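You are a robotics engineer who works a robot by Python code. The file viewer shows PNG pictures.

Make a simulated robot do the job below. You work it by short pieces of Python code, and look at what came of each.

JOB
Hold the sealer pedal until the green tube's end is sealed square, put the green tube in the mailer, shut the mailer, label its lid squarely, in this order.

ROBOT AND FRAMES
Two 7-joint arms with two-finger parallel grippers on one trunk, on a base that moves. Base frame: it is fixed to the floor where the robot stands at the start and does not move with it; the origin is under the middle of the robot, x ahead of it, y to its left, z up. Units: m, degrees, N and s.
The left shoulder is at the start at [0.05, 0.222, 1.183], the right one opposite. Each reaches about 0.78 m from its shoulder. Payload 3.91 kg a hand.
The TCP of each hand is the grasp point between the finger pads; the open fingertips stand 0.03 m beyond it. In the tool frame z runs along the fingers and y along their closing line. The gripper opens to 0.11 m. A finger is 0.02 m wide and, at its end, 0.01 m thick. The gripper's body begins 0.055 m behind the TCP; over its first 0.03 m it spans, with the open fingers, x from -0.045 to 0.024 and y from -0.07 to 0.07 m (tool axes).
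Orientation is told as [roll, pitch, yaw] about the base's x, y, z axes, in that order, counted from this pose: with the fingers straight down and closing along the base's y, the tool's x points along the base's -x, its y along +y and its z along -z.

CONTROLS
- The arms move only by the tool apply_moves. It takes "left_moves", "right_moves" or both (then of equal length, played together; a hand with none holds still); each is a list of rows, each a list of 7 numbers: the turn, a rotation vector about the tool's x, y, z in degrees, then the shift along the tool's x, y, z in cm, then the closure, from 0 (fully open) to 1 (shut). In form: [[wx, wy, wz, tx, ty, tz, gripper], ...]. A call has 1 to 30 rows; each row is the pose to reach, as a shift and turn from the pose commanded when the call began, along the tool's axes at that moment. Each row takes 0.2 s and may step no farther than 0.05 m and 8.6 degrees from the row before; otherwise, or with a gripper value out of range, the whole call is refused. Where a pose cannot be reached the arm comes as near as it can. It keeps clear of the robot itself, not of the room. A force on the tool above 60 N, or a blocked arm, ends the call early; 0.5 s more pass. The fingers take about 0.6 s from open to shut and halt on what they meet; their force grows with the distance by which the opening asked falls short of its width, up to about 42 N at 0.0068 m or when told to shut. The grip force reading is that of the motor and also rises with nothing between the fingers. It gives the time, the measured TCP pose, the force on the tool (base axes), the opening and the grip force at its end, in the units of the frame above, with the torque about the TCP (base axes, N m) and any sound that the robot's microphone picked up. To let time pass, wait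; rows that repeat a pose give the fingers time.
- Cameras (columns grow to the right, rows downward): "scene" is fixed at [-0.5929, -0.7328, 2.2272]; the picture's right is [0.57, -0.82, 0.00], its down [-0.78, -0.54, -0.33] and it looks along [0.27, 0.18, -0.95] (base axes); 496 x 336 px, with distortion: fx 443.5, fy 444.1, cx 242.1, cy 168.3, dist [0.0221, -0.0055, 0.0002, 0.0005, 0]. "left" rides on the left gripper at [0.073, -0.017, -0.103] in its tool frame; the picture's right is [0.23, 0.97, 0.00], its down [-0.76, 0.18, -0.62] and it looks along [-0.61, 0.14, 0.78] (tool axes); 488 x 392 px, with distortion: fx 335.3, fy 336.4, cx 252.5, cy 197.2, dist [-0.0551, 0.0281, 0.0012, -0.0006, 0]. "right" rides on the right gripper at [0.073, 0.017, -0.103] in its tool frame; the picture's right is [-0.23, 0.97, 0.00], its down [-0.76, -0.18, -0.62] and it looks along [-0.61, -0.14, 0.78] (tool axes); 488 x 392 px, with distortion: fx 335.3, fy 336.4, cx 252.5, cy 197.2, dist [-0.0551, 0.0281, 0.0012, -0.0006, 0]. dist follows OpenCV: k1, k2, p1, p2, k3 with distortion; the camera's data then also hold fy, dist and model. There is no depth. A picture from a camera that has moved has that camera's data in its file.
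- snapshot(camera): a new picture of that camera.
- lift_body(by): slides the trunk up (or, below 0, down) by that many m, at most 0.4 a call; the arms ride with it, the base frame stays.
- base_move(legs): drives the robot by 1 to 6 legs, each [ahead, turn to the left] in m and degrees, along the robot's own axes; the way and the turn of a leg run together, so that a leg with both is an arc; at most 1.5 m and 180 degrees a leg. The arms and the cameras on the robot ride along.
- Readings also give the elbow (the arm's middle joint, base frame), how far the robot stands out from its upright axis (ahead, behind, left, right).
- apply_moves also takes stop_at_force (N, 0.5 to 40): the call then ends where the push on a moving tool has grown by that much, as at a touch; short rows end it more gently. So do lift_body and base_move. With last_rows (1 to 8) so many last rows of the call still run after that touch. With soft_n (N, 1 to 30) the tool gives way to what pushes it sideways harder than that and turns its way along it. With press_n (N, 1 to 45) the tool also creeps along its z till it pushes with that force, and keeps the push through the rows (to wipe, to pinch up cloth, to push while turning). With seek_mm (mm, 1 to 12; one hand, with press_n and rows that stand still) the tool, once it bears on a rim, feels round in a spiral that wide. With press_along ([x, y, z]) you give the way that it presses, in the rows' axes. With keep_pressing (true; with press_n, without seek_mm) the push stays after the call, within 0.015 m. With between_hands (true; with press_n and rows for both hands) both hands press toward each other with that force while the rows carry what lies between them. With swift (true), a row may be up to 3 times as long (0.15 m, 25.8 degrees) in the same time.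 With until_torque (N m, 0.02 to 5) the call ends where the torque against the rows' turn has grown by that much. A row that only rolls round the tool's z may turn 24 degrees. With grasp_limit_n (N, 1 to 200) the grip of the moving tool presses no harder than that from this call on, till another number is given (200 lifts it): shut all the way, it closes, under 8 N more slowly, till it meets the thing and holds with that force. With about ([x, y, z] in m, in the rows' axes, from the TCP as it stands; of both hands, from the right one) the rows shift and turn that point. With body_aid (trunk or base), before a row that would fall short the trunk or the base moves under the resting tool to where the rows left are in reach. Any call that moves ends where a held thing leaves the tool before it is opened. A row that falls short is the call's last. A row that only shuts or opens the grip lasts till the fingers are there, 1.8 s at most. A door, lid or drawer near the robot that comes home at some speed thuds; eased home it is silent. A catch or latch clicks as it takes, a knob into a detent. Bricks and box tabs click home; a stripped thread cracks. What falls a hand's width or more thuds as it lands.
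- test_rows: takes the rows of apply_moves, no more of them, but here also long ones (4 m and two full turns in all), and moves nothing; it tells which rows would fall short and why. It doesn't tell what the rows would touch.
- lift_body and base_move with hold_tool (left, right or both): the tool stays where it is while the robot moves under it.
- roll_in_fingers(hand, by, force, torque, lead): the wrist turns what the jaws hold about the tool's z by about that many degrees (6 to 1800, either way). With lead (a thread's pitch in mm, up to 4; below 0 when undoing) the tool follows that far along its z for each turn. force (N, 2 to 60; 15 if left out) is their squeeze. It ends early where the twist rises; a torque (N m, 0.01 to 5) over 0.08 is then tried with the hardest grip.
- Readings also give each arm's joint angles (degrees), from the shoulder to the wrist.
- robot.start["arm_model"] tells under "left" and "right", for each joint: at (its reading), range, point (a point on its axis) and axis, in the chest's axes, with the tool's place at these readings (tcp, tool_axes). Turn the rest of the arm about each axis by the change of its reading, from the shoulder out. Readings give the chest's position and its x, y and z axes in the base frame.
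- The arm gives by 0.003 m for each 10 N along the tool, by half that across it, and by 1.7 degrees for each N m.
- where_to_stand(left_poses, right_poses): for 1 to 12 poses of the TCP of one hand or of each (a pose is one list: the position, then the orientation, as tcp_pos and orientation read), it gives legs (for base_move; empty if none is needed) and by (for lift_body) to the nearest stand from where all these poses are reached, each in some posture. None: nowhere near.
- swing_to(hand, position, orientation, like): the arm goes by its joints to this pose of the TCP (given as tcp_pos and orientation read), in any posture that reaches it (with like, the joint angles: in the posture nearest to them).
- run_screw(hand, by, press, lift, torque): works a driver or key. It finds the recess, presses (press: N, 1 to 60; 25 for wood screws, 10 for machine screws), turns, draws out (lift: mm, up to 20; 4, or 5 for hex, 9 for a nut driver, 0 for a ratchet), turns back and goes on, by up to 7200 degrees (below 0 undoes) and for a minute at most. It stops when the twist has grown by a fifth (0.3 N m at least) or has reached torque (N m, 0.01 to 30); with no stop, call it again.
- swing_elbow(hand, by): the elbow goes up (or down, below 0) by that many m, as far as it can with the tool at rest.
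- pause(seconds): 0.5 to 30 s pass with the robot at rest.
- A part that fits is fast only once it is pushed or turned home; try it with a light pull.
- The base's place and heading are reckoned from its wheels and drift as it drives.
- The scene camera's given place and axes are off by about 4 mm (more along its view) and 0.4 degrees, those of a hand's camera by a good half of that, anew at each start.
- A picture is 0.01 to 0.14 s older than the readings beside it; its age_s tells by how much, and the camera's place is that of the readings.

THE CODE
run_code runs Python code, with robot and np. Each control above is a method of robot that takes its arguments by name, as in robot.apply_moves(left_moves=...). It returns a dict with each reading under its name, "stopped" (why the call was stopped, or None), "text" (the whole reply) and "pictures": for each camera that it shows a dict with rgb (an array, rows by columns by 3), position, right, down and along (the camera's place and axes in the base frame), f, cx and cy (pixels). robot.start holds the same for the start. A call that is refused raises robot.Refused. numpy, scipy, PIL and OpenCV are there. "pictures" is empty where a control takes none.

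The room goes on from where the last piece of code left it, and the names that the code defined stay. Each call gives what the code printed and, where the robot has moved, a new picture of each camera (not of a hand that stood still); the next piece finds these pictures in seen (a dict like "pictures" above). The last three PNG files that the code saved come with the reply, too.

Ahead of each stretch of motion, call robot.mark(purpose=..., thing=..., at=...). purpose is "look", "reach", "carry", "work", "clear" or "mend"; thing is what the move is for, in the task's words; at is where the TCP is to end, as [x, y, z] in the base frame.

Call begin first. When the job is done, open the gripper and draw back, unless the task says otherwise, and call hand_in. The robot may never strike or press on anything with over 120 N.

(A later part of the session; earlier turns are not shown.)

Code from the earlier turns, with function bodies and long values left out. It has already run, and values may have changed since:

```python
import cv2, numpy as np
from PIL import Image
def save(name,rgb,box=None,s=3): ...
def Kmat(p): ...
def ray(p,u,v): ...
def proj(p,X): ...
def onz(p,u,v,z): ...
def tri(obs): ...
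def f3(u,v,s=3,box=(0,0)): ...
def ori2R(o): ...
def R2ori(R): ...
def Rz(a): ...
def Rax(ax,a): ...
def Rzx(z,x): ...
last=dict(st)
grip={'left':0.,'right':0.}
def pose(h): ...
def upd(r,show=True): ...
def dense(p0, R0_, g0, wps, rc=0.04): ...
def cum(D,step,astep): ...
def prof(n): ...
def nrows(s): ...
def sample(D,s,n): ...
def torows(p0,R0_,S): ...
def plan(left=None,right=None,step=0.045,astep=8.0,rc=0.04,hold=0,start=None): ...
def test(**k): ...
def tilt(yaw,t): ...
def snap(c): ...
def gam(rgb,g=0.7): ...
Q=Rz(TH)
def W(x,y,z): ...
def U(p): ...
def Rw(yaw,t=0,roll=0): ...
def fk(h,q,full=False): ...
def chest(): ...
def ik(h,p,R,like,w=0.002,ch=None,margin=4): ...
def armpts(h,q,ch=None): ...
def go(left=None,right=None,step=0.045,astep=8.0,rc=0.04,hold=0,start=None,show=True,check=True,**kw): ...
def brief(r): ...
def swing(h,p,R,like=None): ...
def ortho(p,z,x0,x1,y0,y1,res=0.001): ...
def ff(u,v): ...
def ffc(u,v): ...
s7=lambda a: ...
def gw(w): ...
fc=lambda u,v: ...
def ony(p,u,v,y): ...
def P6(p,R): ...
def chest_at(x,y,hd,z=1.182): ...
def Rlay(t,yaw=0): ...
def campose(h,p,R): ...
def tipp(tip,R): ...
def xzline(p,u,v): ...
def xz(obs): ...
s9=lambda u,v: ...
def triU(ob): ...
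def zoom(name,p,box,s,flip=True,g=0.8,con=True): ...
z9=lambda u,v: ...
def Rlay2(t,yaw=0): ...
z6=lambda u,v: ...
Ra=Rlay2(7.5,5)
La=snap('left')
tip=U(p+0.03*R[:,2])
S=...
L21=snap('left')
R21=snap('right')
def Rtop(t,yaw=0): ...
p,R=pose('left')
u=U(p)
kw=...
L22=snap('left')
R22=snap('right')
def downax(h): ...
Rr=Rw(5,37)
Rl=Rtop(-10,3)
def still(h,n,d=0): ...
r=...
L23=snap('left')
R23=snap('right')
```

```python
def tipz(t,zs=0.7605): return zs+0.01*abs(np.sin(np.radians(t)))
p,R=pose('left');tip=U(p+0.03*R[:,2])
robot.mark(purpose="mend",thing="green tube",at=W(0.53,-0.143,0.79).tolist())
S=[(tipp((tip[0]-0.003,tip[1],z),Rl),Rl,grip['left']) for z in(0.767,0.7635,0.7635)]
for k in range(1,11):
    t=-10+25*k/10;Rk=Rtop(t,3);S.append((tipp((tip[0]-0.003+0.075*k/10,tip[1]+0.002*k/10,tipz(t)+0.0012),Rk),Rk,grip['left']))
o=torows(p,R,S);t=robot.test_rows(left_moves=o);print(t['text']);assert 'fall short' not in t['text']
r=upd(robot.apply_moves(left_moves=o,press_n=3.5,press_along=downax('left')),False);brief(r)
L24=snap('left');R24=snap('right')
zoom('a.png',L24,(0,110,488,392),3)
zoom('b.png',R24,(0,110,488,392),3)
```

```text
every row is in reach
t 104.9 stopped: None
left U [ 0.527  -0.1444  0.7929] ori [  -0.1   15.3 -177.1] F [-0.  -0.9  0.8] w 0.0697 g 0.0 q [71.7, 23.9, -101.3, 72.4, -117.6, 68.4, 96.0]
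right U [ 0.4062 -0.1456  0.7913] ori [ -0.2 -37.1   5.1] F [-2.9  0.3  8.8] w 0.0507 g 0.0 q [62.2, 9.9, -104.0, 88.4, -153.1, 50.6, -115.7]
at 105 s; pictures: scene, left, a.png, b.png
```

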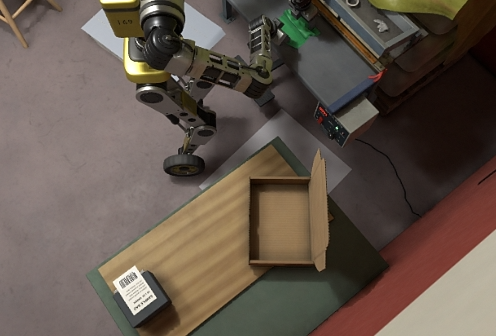

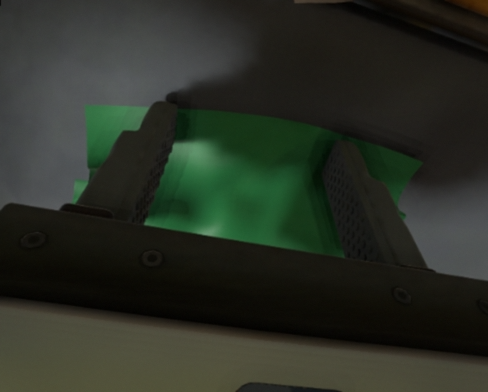

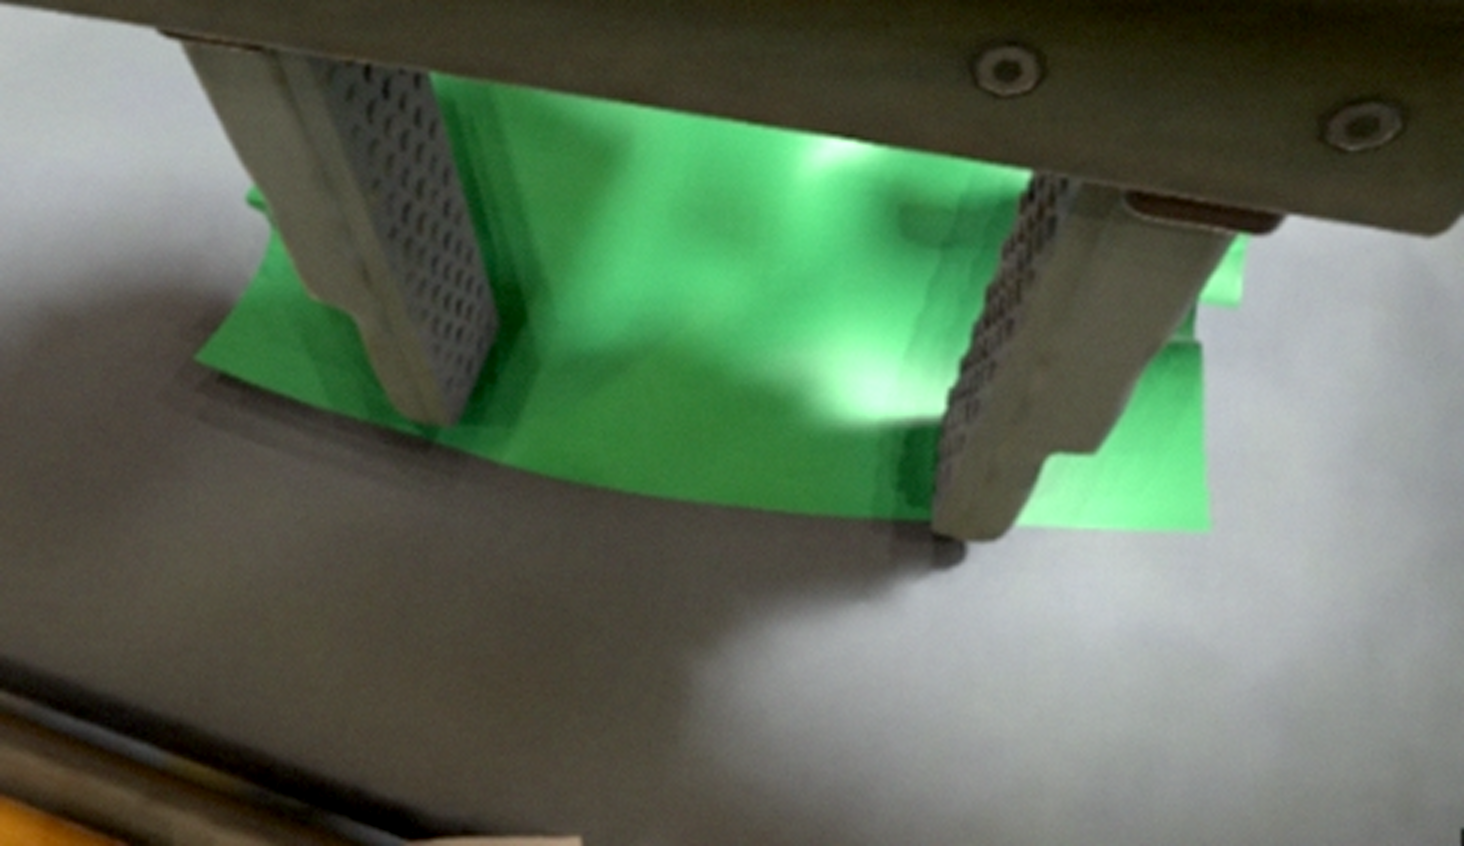

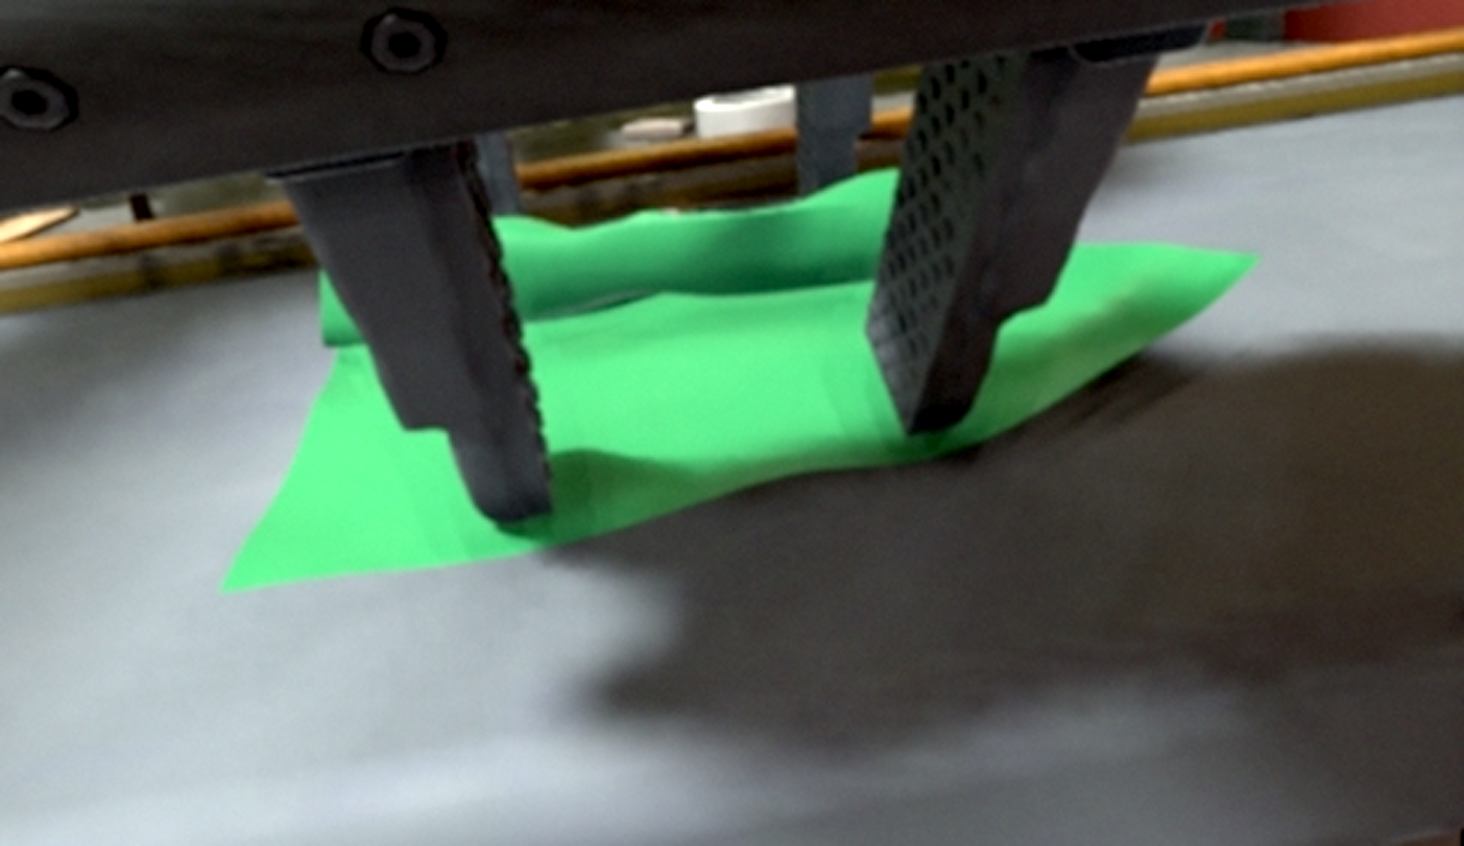

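```python
print([U(onz(L24,*fc(*a),0.763)) for a in[(195,360),(450,445),(700,502),(930,522),(1211,530)]])
print([U(onz(L24,*fc(*a),0.768)) for a in[(195,360),(1211,530)]])
p,R=pose('left');print(U(p+0.03*R[:,2]))
print('near',[U(onz(R24,*fc(*a),0.763)) for a in[(222,592),(550,545),(900,465)]])
for t,tp_ in((20,(0.535,-0.143,0.765)),(50,(0.585,-0.143,0.80)),(57,(0.626,-0.143,0.787))):
    R=Rtop(t,0);print(t,ik('left',tipp(tp_,R),R,last['left_joint angles']))
```

```text
[array([ 0.5451, -0.2262,  0.763 ]), array([ 0.5471, -0.1804,  0.763 ]), array([ 0.5454, -0.1412,  0.763 ]), array([ 0.5397, -0.1083,  0.763 ]), array([ 0.5308, -0.0696,  0.763 ])]
[array([ 0.5459, -0.2229,  0.768 ]), array([ 0.532 , -0.0715,  0.768 ])]
[ 0.5349 -0.144   0.764 ]
near [array([ 0.4032, -0.0769,  0.763 ]), array([ 0.4015, -0.1201,  0.763 ]), array([ 0.4067, -0.168 ,  0.763 ])]
20 (array([  71.9954,   24.4456, -103.476 ,   76.2568, -123.6461,   68.0705,   99.3779]), np.float64(0.00010143751344179593), np.float64(0.0005115464246881888))
50 (array([  72.4316,   21.1672, -111.9255,   79.7145, -153.4852,   78.0143,  119.26  ]), np.float64(0.0003440022808858953), np.float64(0.0023112031070852044))
57 (array([  70.0676,   17.8984, -115.1103,   68.4458, -159.5462,   73.1799,  121.5918]), np.float64(0.00027916194897075196), np.float64(0.0025983307943978746))
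at 105 s; pictures: none, as the robot has not moved
```

```python
robot.mark(purpose="reach",thing="green tube",at=[float(v) for v in pose('left')[0]])
g0=grip['left'];o=still('left',3,0.001);b=o[-1][:6]
o+=[b+[g0+(1-g0)*k/8] for k in range(1,9)]+[b+[1.0]]
r=upd(robot.apply_moves(left_moves=o,press_n=6,press_along=downax('left')),False);grip['left']=1.0;brief(r)
L25=snap('left');R25=snap('right')
zoom('a.png',L25,(0,110,488,392),3)
zoom('b.png',R25,(0,110,488,392),3)
```

```text
t 108.8 stopped: None
left U [ 0.5262 -0.1451  0.7929] ori [   0.1   15.1 -177.4] F [0.3 0.7 3.9] w 0.0019 g 42.1 q [71.5, 23.9, -101.0, 72.2, -117.6, 68.2, 95.5]
right U [ 0.4061 -0.1456  0.7912] ori [ -0.  -37.2   5.1] F [-2.1  0.1  9.5] w 0.0507 g 0.2 q [62.2, 9.9, -104.1, 88.4, -153.2, 50.5, -115.7]
at 109 s; pictures: scene, left, a.png, b.png
```

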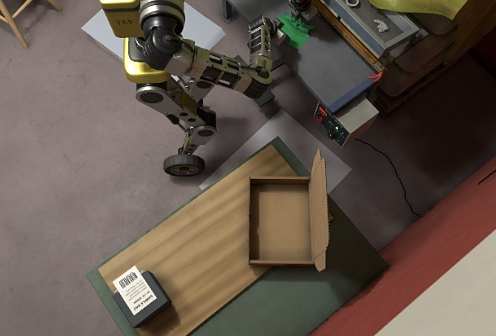

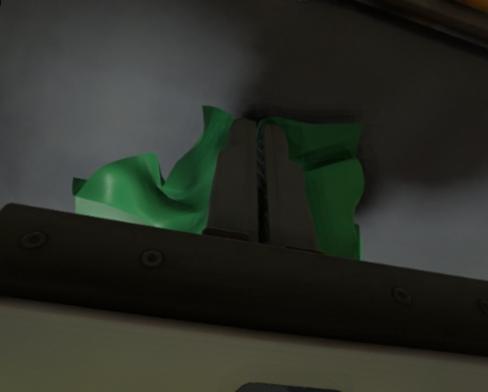

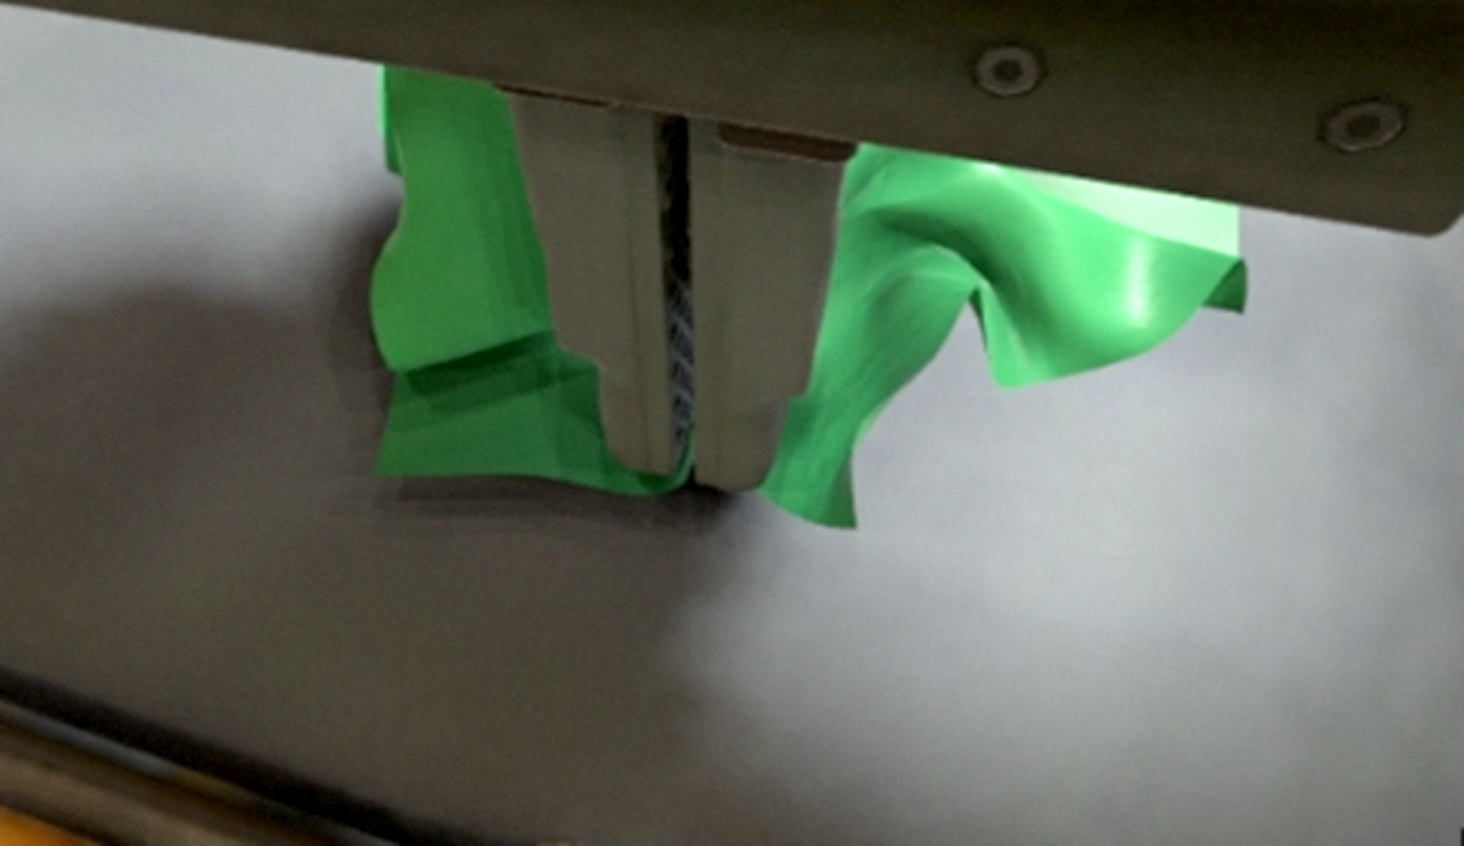

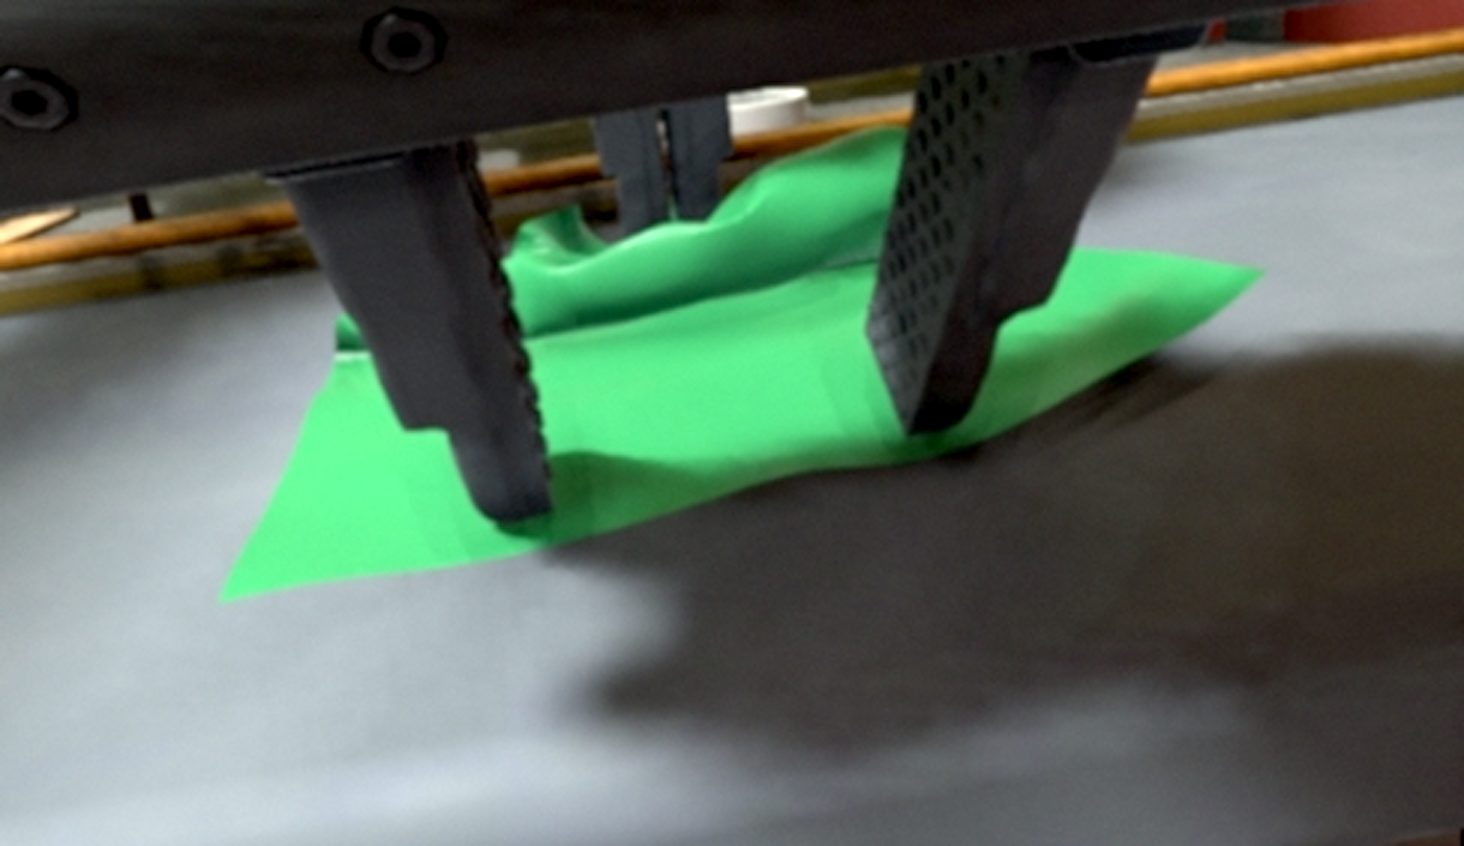

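```python
robot.mark(purpose="carry",thing="green tube",at=tipp((0.626,-0.145,0.787),Rtop(57)).tolist())
Ra=Rtop(48,0)
r=go(left=[(tipp((0.545,-0.145,0.79),Rtop(25,2)),Rtop(25,2)),(tipp((0.585,-0.146,0.803),Ra),Ra)],step=0.01,astep=4,rc=0.02)
L26=snap('left');R26=snap('right');S26=snap('scene')
zoom('a.png',L26,(0,110,488,392),3)
zoom('b.png',R26,(0,110,488,392),3)
zoom('c.png',S26,(255,0,345,65),12,False)
```

```text
t 111.4 stopped: None
left U [ 0.5638 -0.1463  0.8185] ori [  -0.3   48.  -179.9] F [-0.5  0.   0.4] w 0.0019 g 41.7 q [73.5, 20.9, -112.0, 79.0, -150.4, 76.9, 118.1]
right U [ 0.4062 -0.1456  0.7913] ori [ -0.1 -37.1   5. ] F [-1.5 -0.8  7.7] w 0.0507 g 0.0 q [62.2, 9.9, -104.1, 88.4, -153.1, 50.6, -115.7]
at 111 s; pictures: scene, left, a.png, b.png, c.png
```

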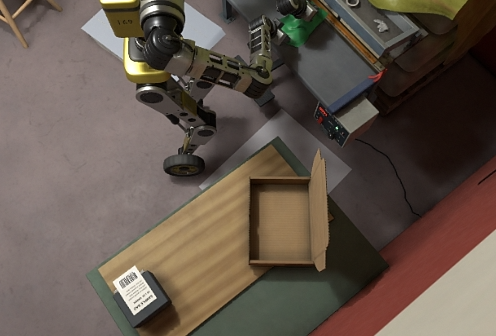

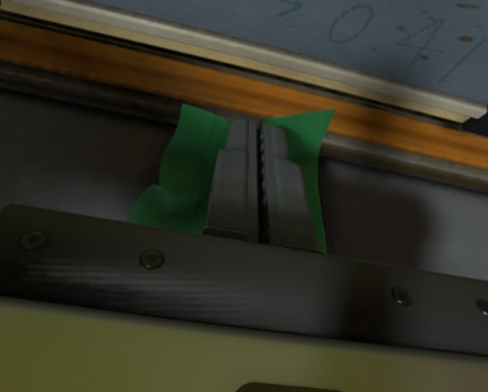

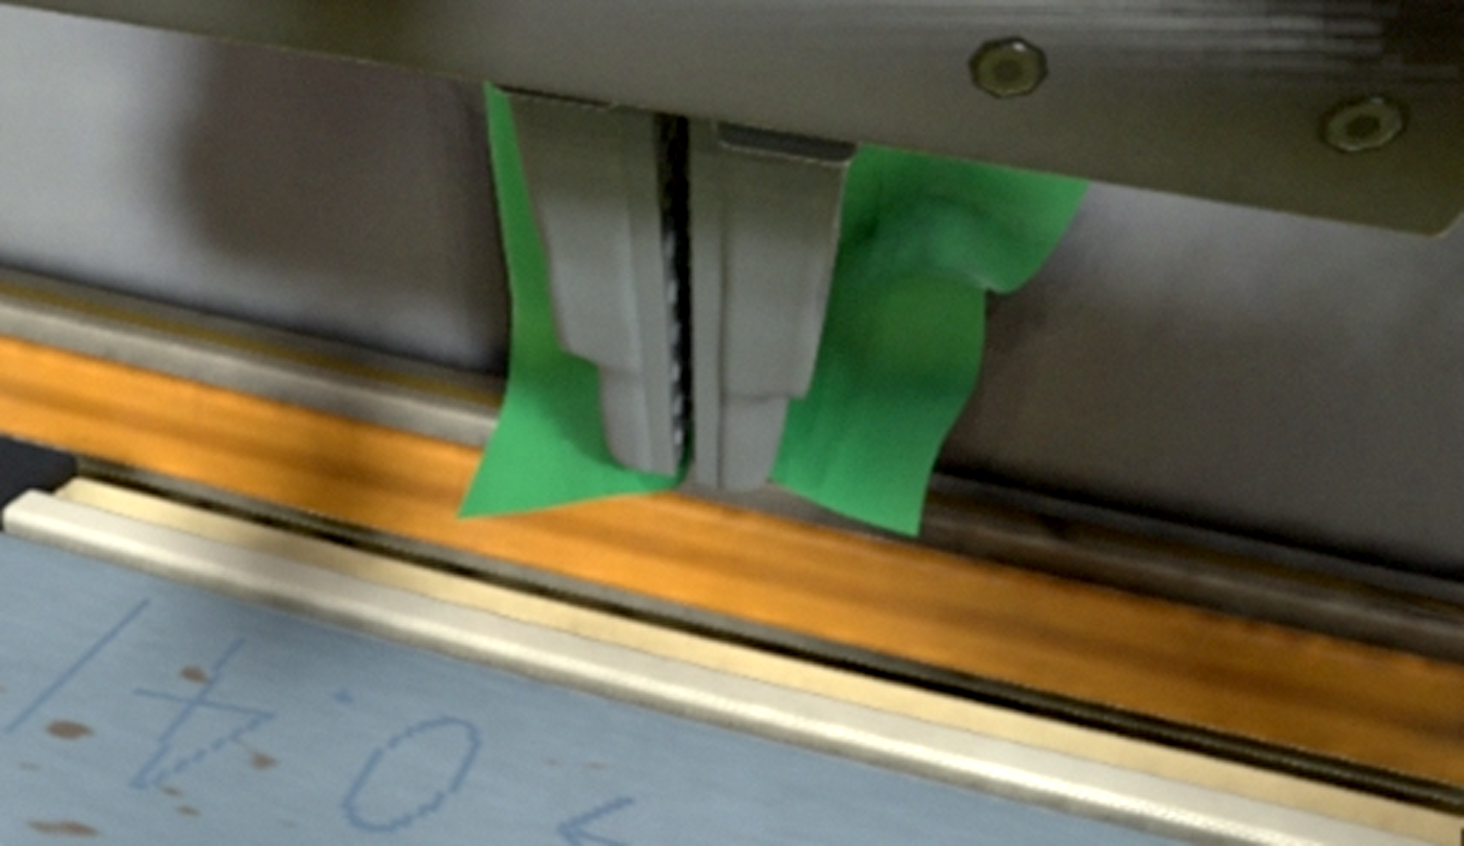

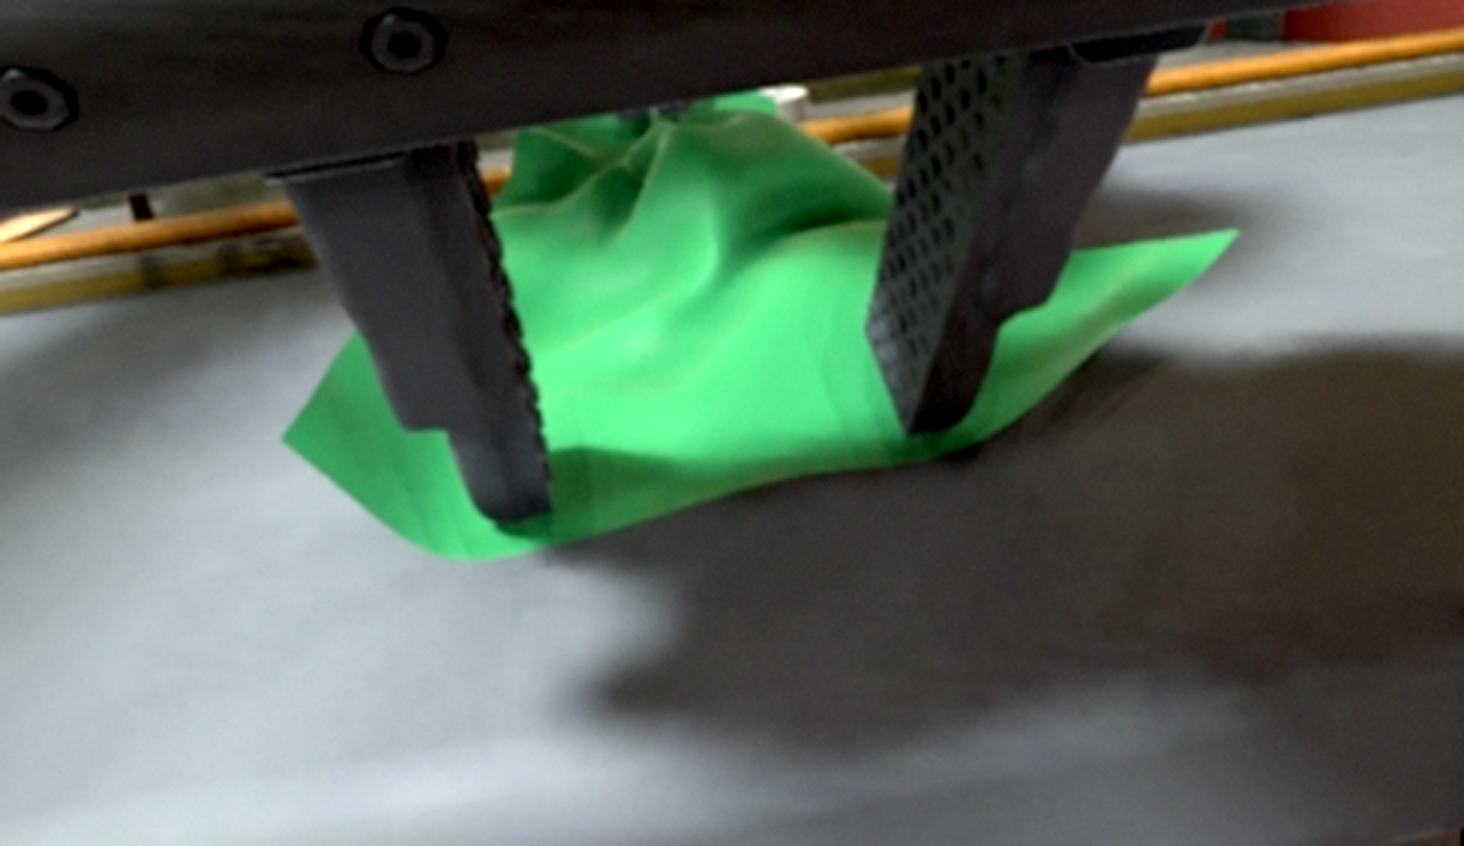

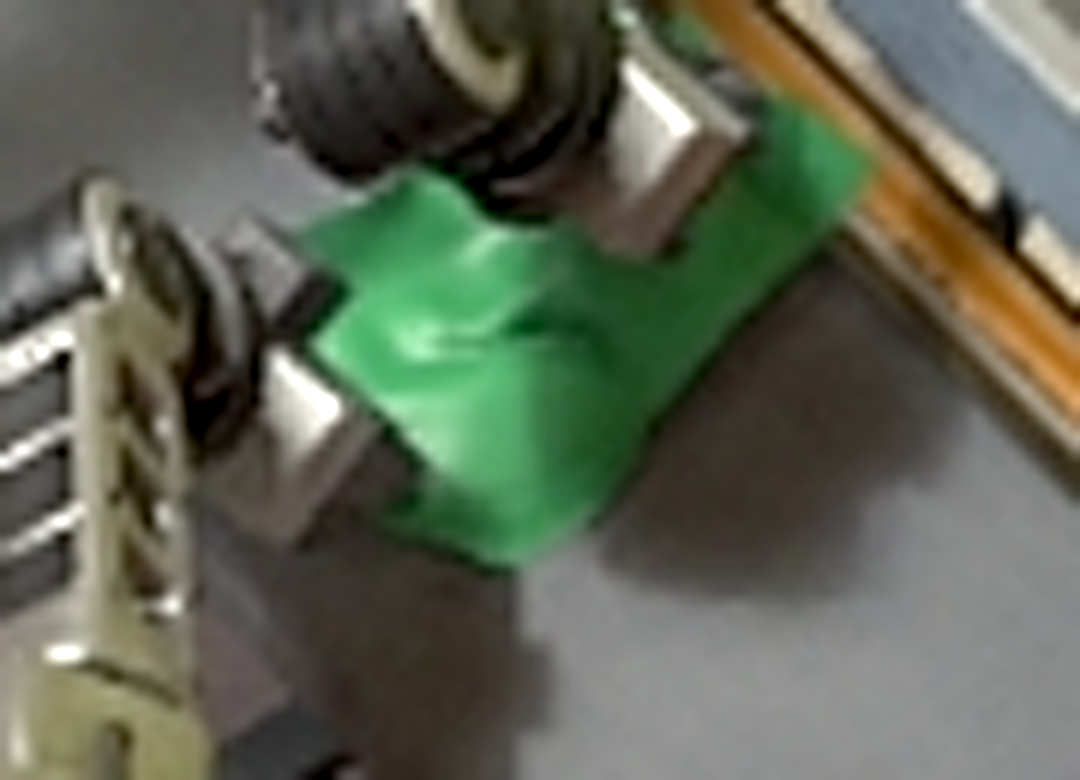

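```python
Rb=Rtop(61,0);Rr=Rw(3,33)
p,R=pose('right');tr=U(p+0.03*R[:,2])
robot.mark(purpose="carry",thing="green tube",at=tipp((0.627,-0.146,0.788),Rb).tolist())
r=go(right=[(tipp((tr[0]-0.008,tr[1],0.787),R),R),(tipp((0.355,-0.165,0.815),Rr),Rr,gw(0.10))],step=0.02,rc=0.02,show=False)
r=go(left=[(tipp((0.605,-0.146,0.796),Rtop(58)),Rtop(58)),(tipp((0.627,-0.146,0.791),Rb),Rb)],step=0.005,astep=3,rc=0.01,stop_at_force=6)
L27=snap('left');R27=snap('right');S27=snap('scene')
zoom('a.png',L27,(0,110,488,392),3)
zoom('b.png',R27,(0,110,488,392),3)
```

```text
t 115.6 stopped: None
left U [ 0.5992 -0.1477  0.8061] ori [   0.6   60.8 -179.6] F [-1.1 -0.6  1.1] w 0.0019 g 41.3 q [71.8, 15.5, -120.4, 68.1, -160.0, 74.9, 126.5]
right U [ 0.3392 -0.1655  0.8348] ori [ -0.3 -32.9   3.3] F [-0.  -0.6  0.5] w 0.1002 g 0.0 q [67.0, 20.7, -103.7, 109.5, -149.2, 62.4, -112.4]
at 116 s; pictures: scene, right, left, a.png, b.png
```

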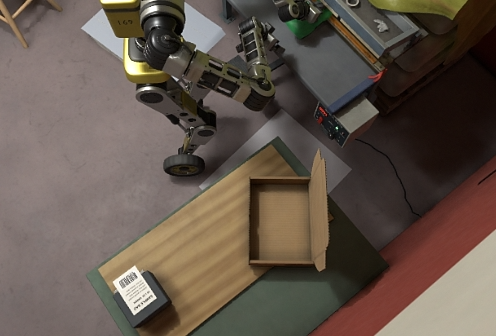

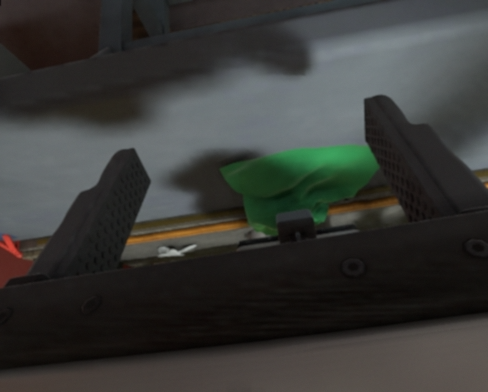

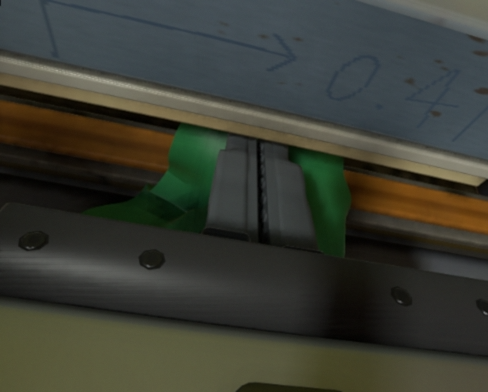

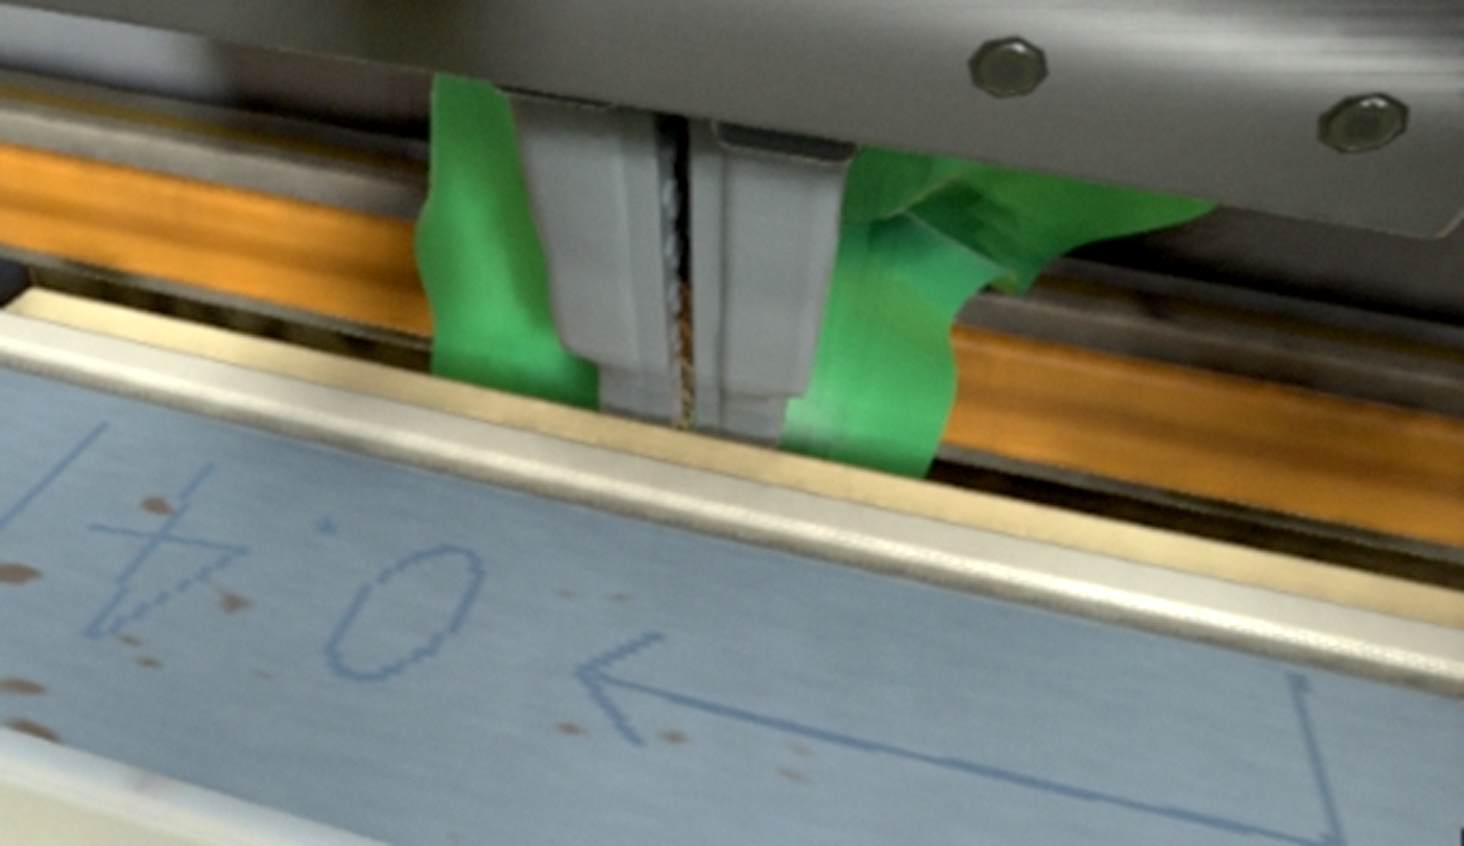

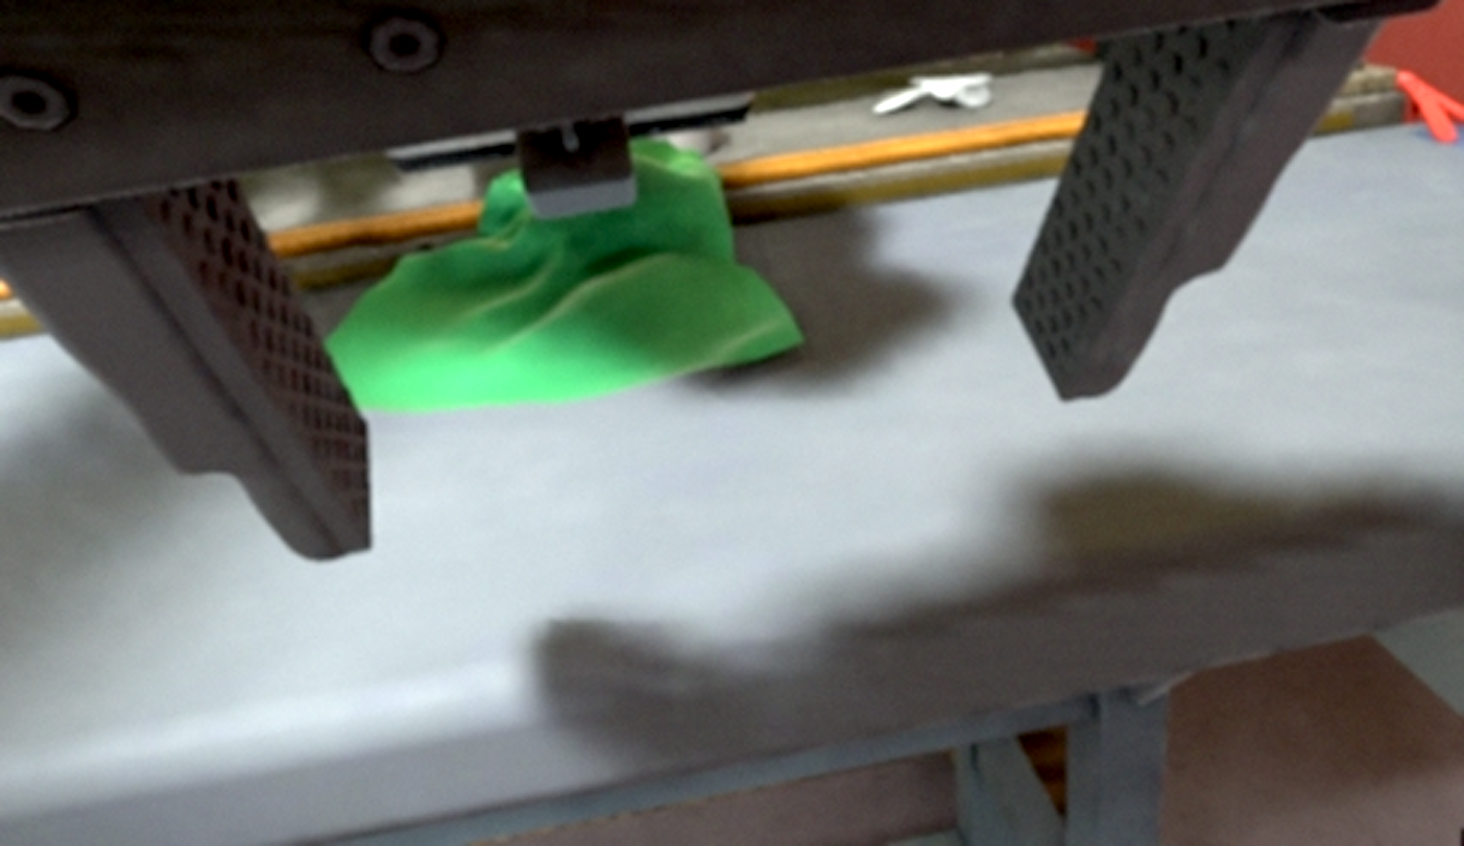

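```python
p,R=pose('left');tip=U(p+0.03*R[:,2]);print(tip,(Q.T@R)[:,1])
robot.mark(purpose="work",thing="green tube",at=tipp((0.626,-0.147,0.787),Rb).tolist())
Rb=Rtop(60.8,0)
S=[(tipp((tip[0]+0.001,tip[1],tip[2]-d),Rb),Rb,1.0) for d in(0.002,0.0035,0.004,0.004)]
r=upd(robot.apply_moves(left_moves=torows(p,R,S),press_n=5,press_along=downax('left'),keep_pressing=True),False);brief(r)
p,R=pose('left');print(U(p+0.03*R[:,2]),(Q.T@R)[:,1])
o=[[0,0,0,0,0,0,gw(0.08*k/10)] for k in range(1,11)]
r=upd(robot.apply_moves(left_moves=o,press_n=5,press_along=downax('left')),False);grip['left']=gw(0.08);brief(r)
L28=snap('left');R28=snap('right');S28=snap('scene')
zoom('a.png',L28,(0,110,488,392),3)
zoom('b.png',R28,(0,110,488,392),3)
```

```text
[ 0.6254 -0.1478  0.7915] [-0.0022 -1.      0.0051]
t 116.6 stopped: None
left U [ 0.5995 -0.1479  0.804 ] ori [ -1.   61.2 179.1] F [-1.4 -0.1  6.2] w 0.0019 g 42.1 q [71.4, 15.0, -120.5, 66.8, -159.9, 74.7, 125.8]
right U [ 0.339  -0.1654  0.8348] ori [ -0.3 -32.9   3.3] F [-0.3  1.2  0.2] w 0.1002 g 0.1 q [67.0, 20.7, -103.7, 109.5, -149.3, 62.4, -112.4]
[ 0.6258 -0.1478  0.7895] [-0.0004 -1.     -0.0084]
t 143.4 stopped: None
left U [ 0.6006 -0.1463  0.8026] ori [ -0.1  61.2 179.5] F [0.3 0.6 4.9] w 0.0796 g 0.1 q [71.1, 15.2, -120.3, 66.8, -160.5, 74.3, 126.1]
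right U [ 0.3391 -0.1654  0.8349] ori [ -0.3 -32.9   3.3] F [ 0.1 -0.7 -0.1] w 0.1002 g 0.0 q [67.0, 20.7, -103.7, 109.5, -149.2, 62.4, -112.4]
at 143 s; pictures: scene, left, a.png, b.png
```

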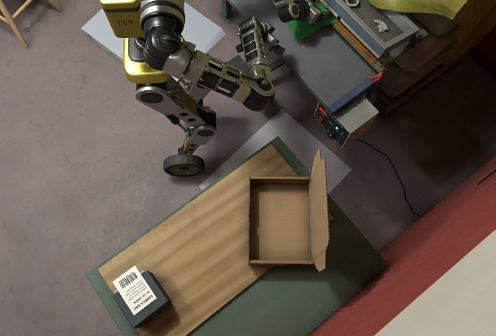

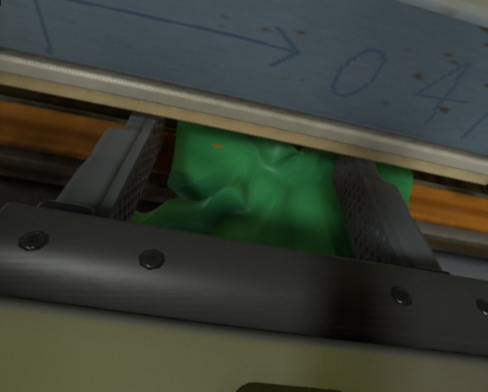

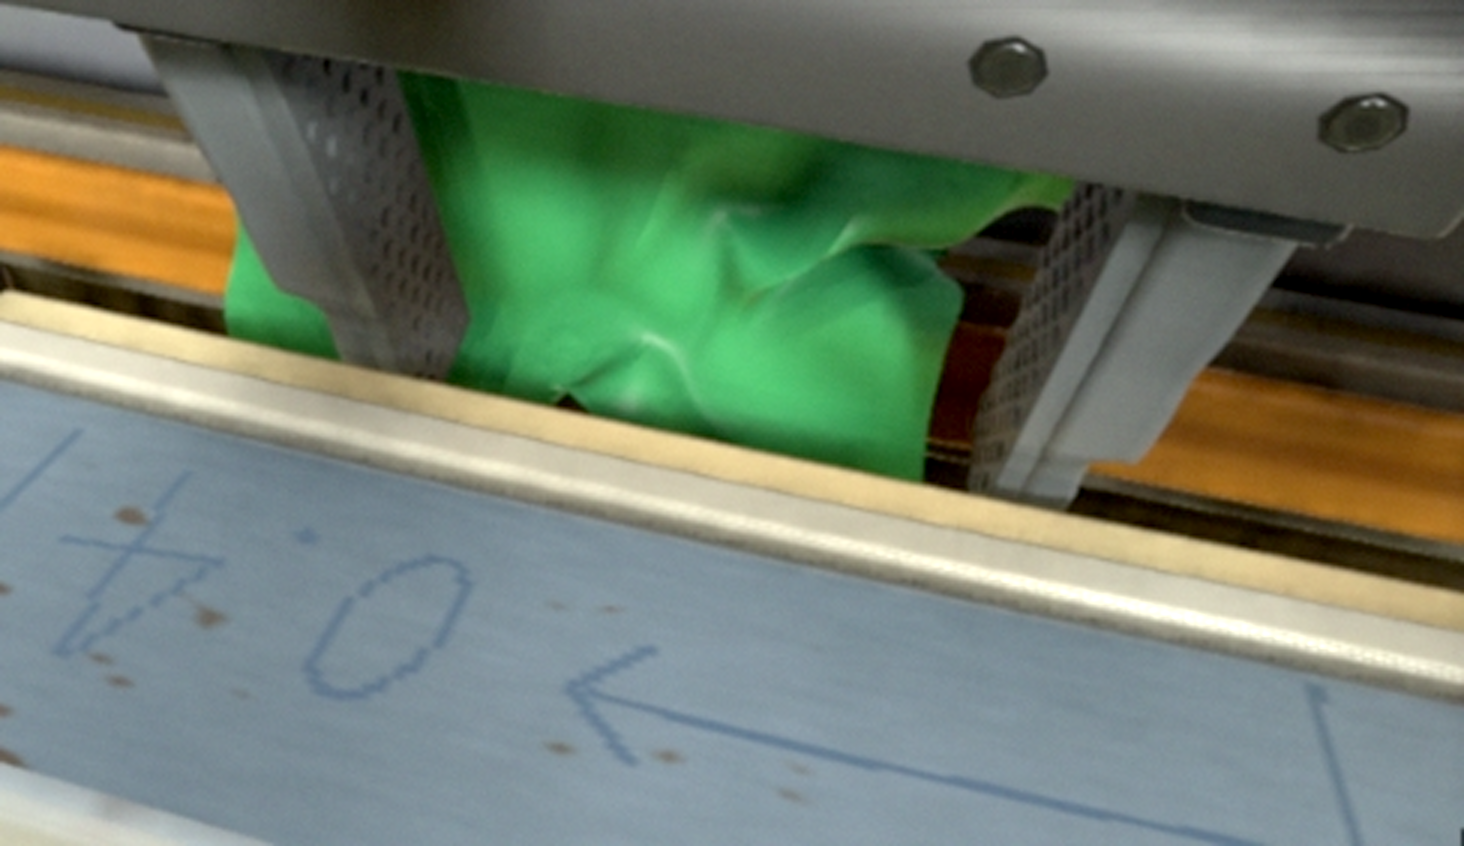

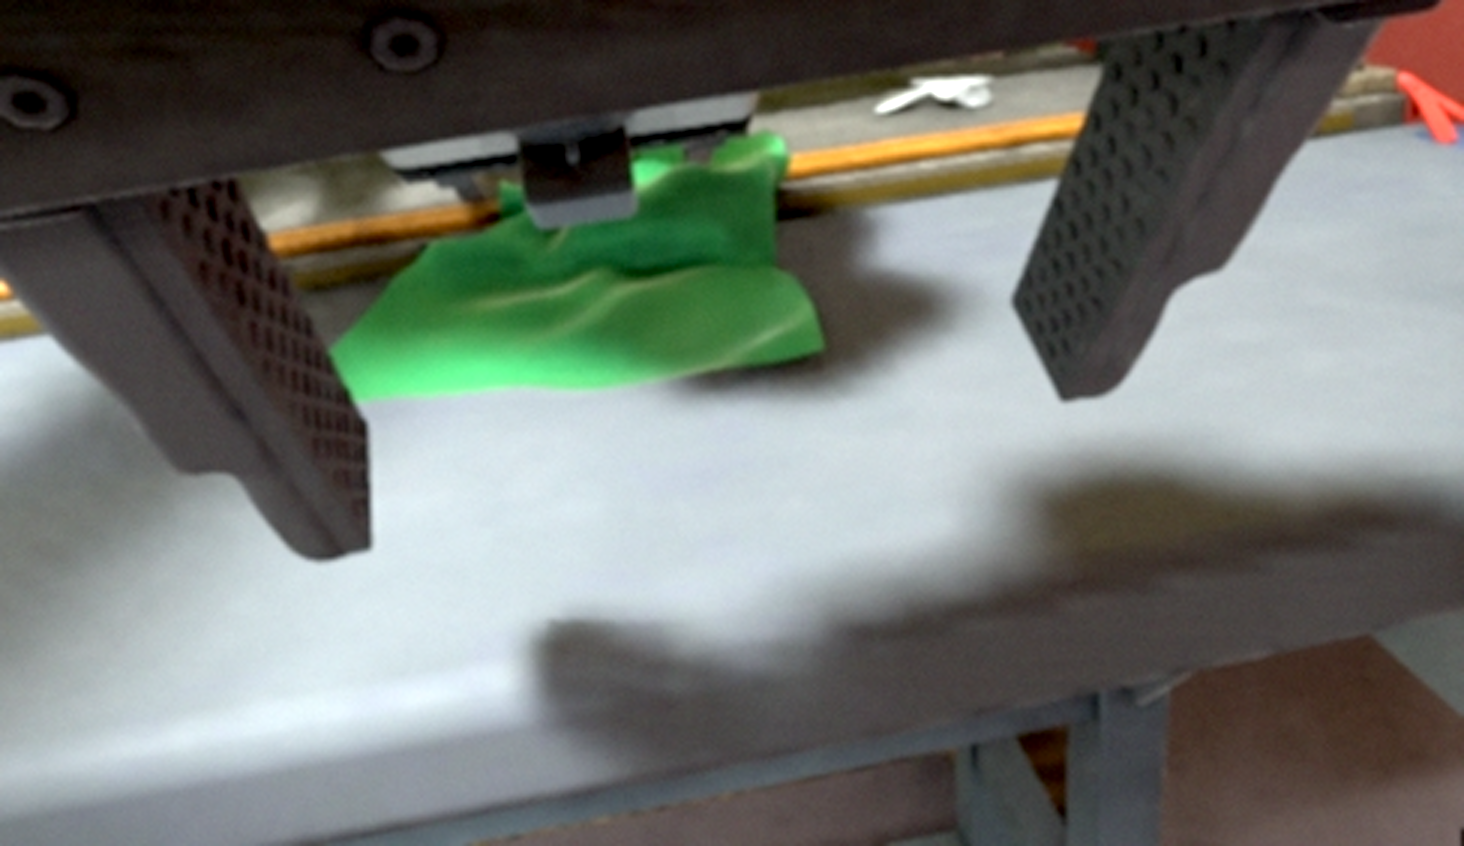

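```python
p,R=pose('left');tip=U(p+0.03*R[:,2])
robot.mark(purpose="mend",thing="green tube",at=tipp((0.555,-0.125,0.835),Rtop(58)).tolist())
r=go(left=[(tipp((tip[0]-0.002,tip[1],tip[2]+0.006),R),R),(tipp((0.595,-0.143,0.808),R),R),(tipp((0.555,-0.135,0.835),Rtop(58)),Rtop(58),gw(0.11))],step=0.012,rc=0.006)
L29=snap('left');R29=snap('right');S29=snap('scene')
zoom('a.png',L29,(0,110,488,392),3)
zoom('b.png',R29,(60,130,330,290),5)
zoom('c.png',S29,(265,0,345,60),14,False)
```

```text
t 145.9 stopped: None
left U [ 0.5288 -0.136   0.8498] ori [ -0.8  58.  179.7] F [ 0.4  0.2 -0.9] w 0.1079 g 0.0 q [76.1, 20.1, -117.2, 90.5, -156.8, 90.5, 127.4]
right U [ 0.3393 -0.1655  0.8347] ori [ -0.3 -32.9   3.3] F [ 0.  -1.5 -0.1] w 0.1002 g 0.1 q [67.0, 20.7, -103.7, 109.5, -149.2, 62.4, -112.4]
at 146 s; pictures: scene, left, a.png, b.png, c.png
```

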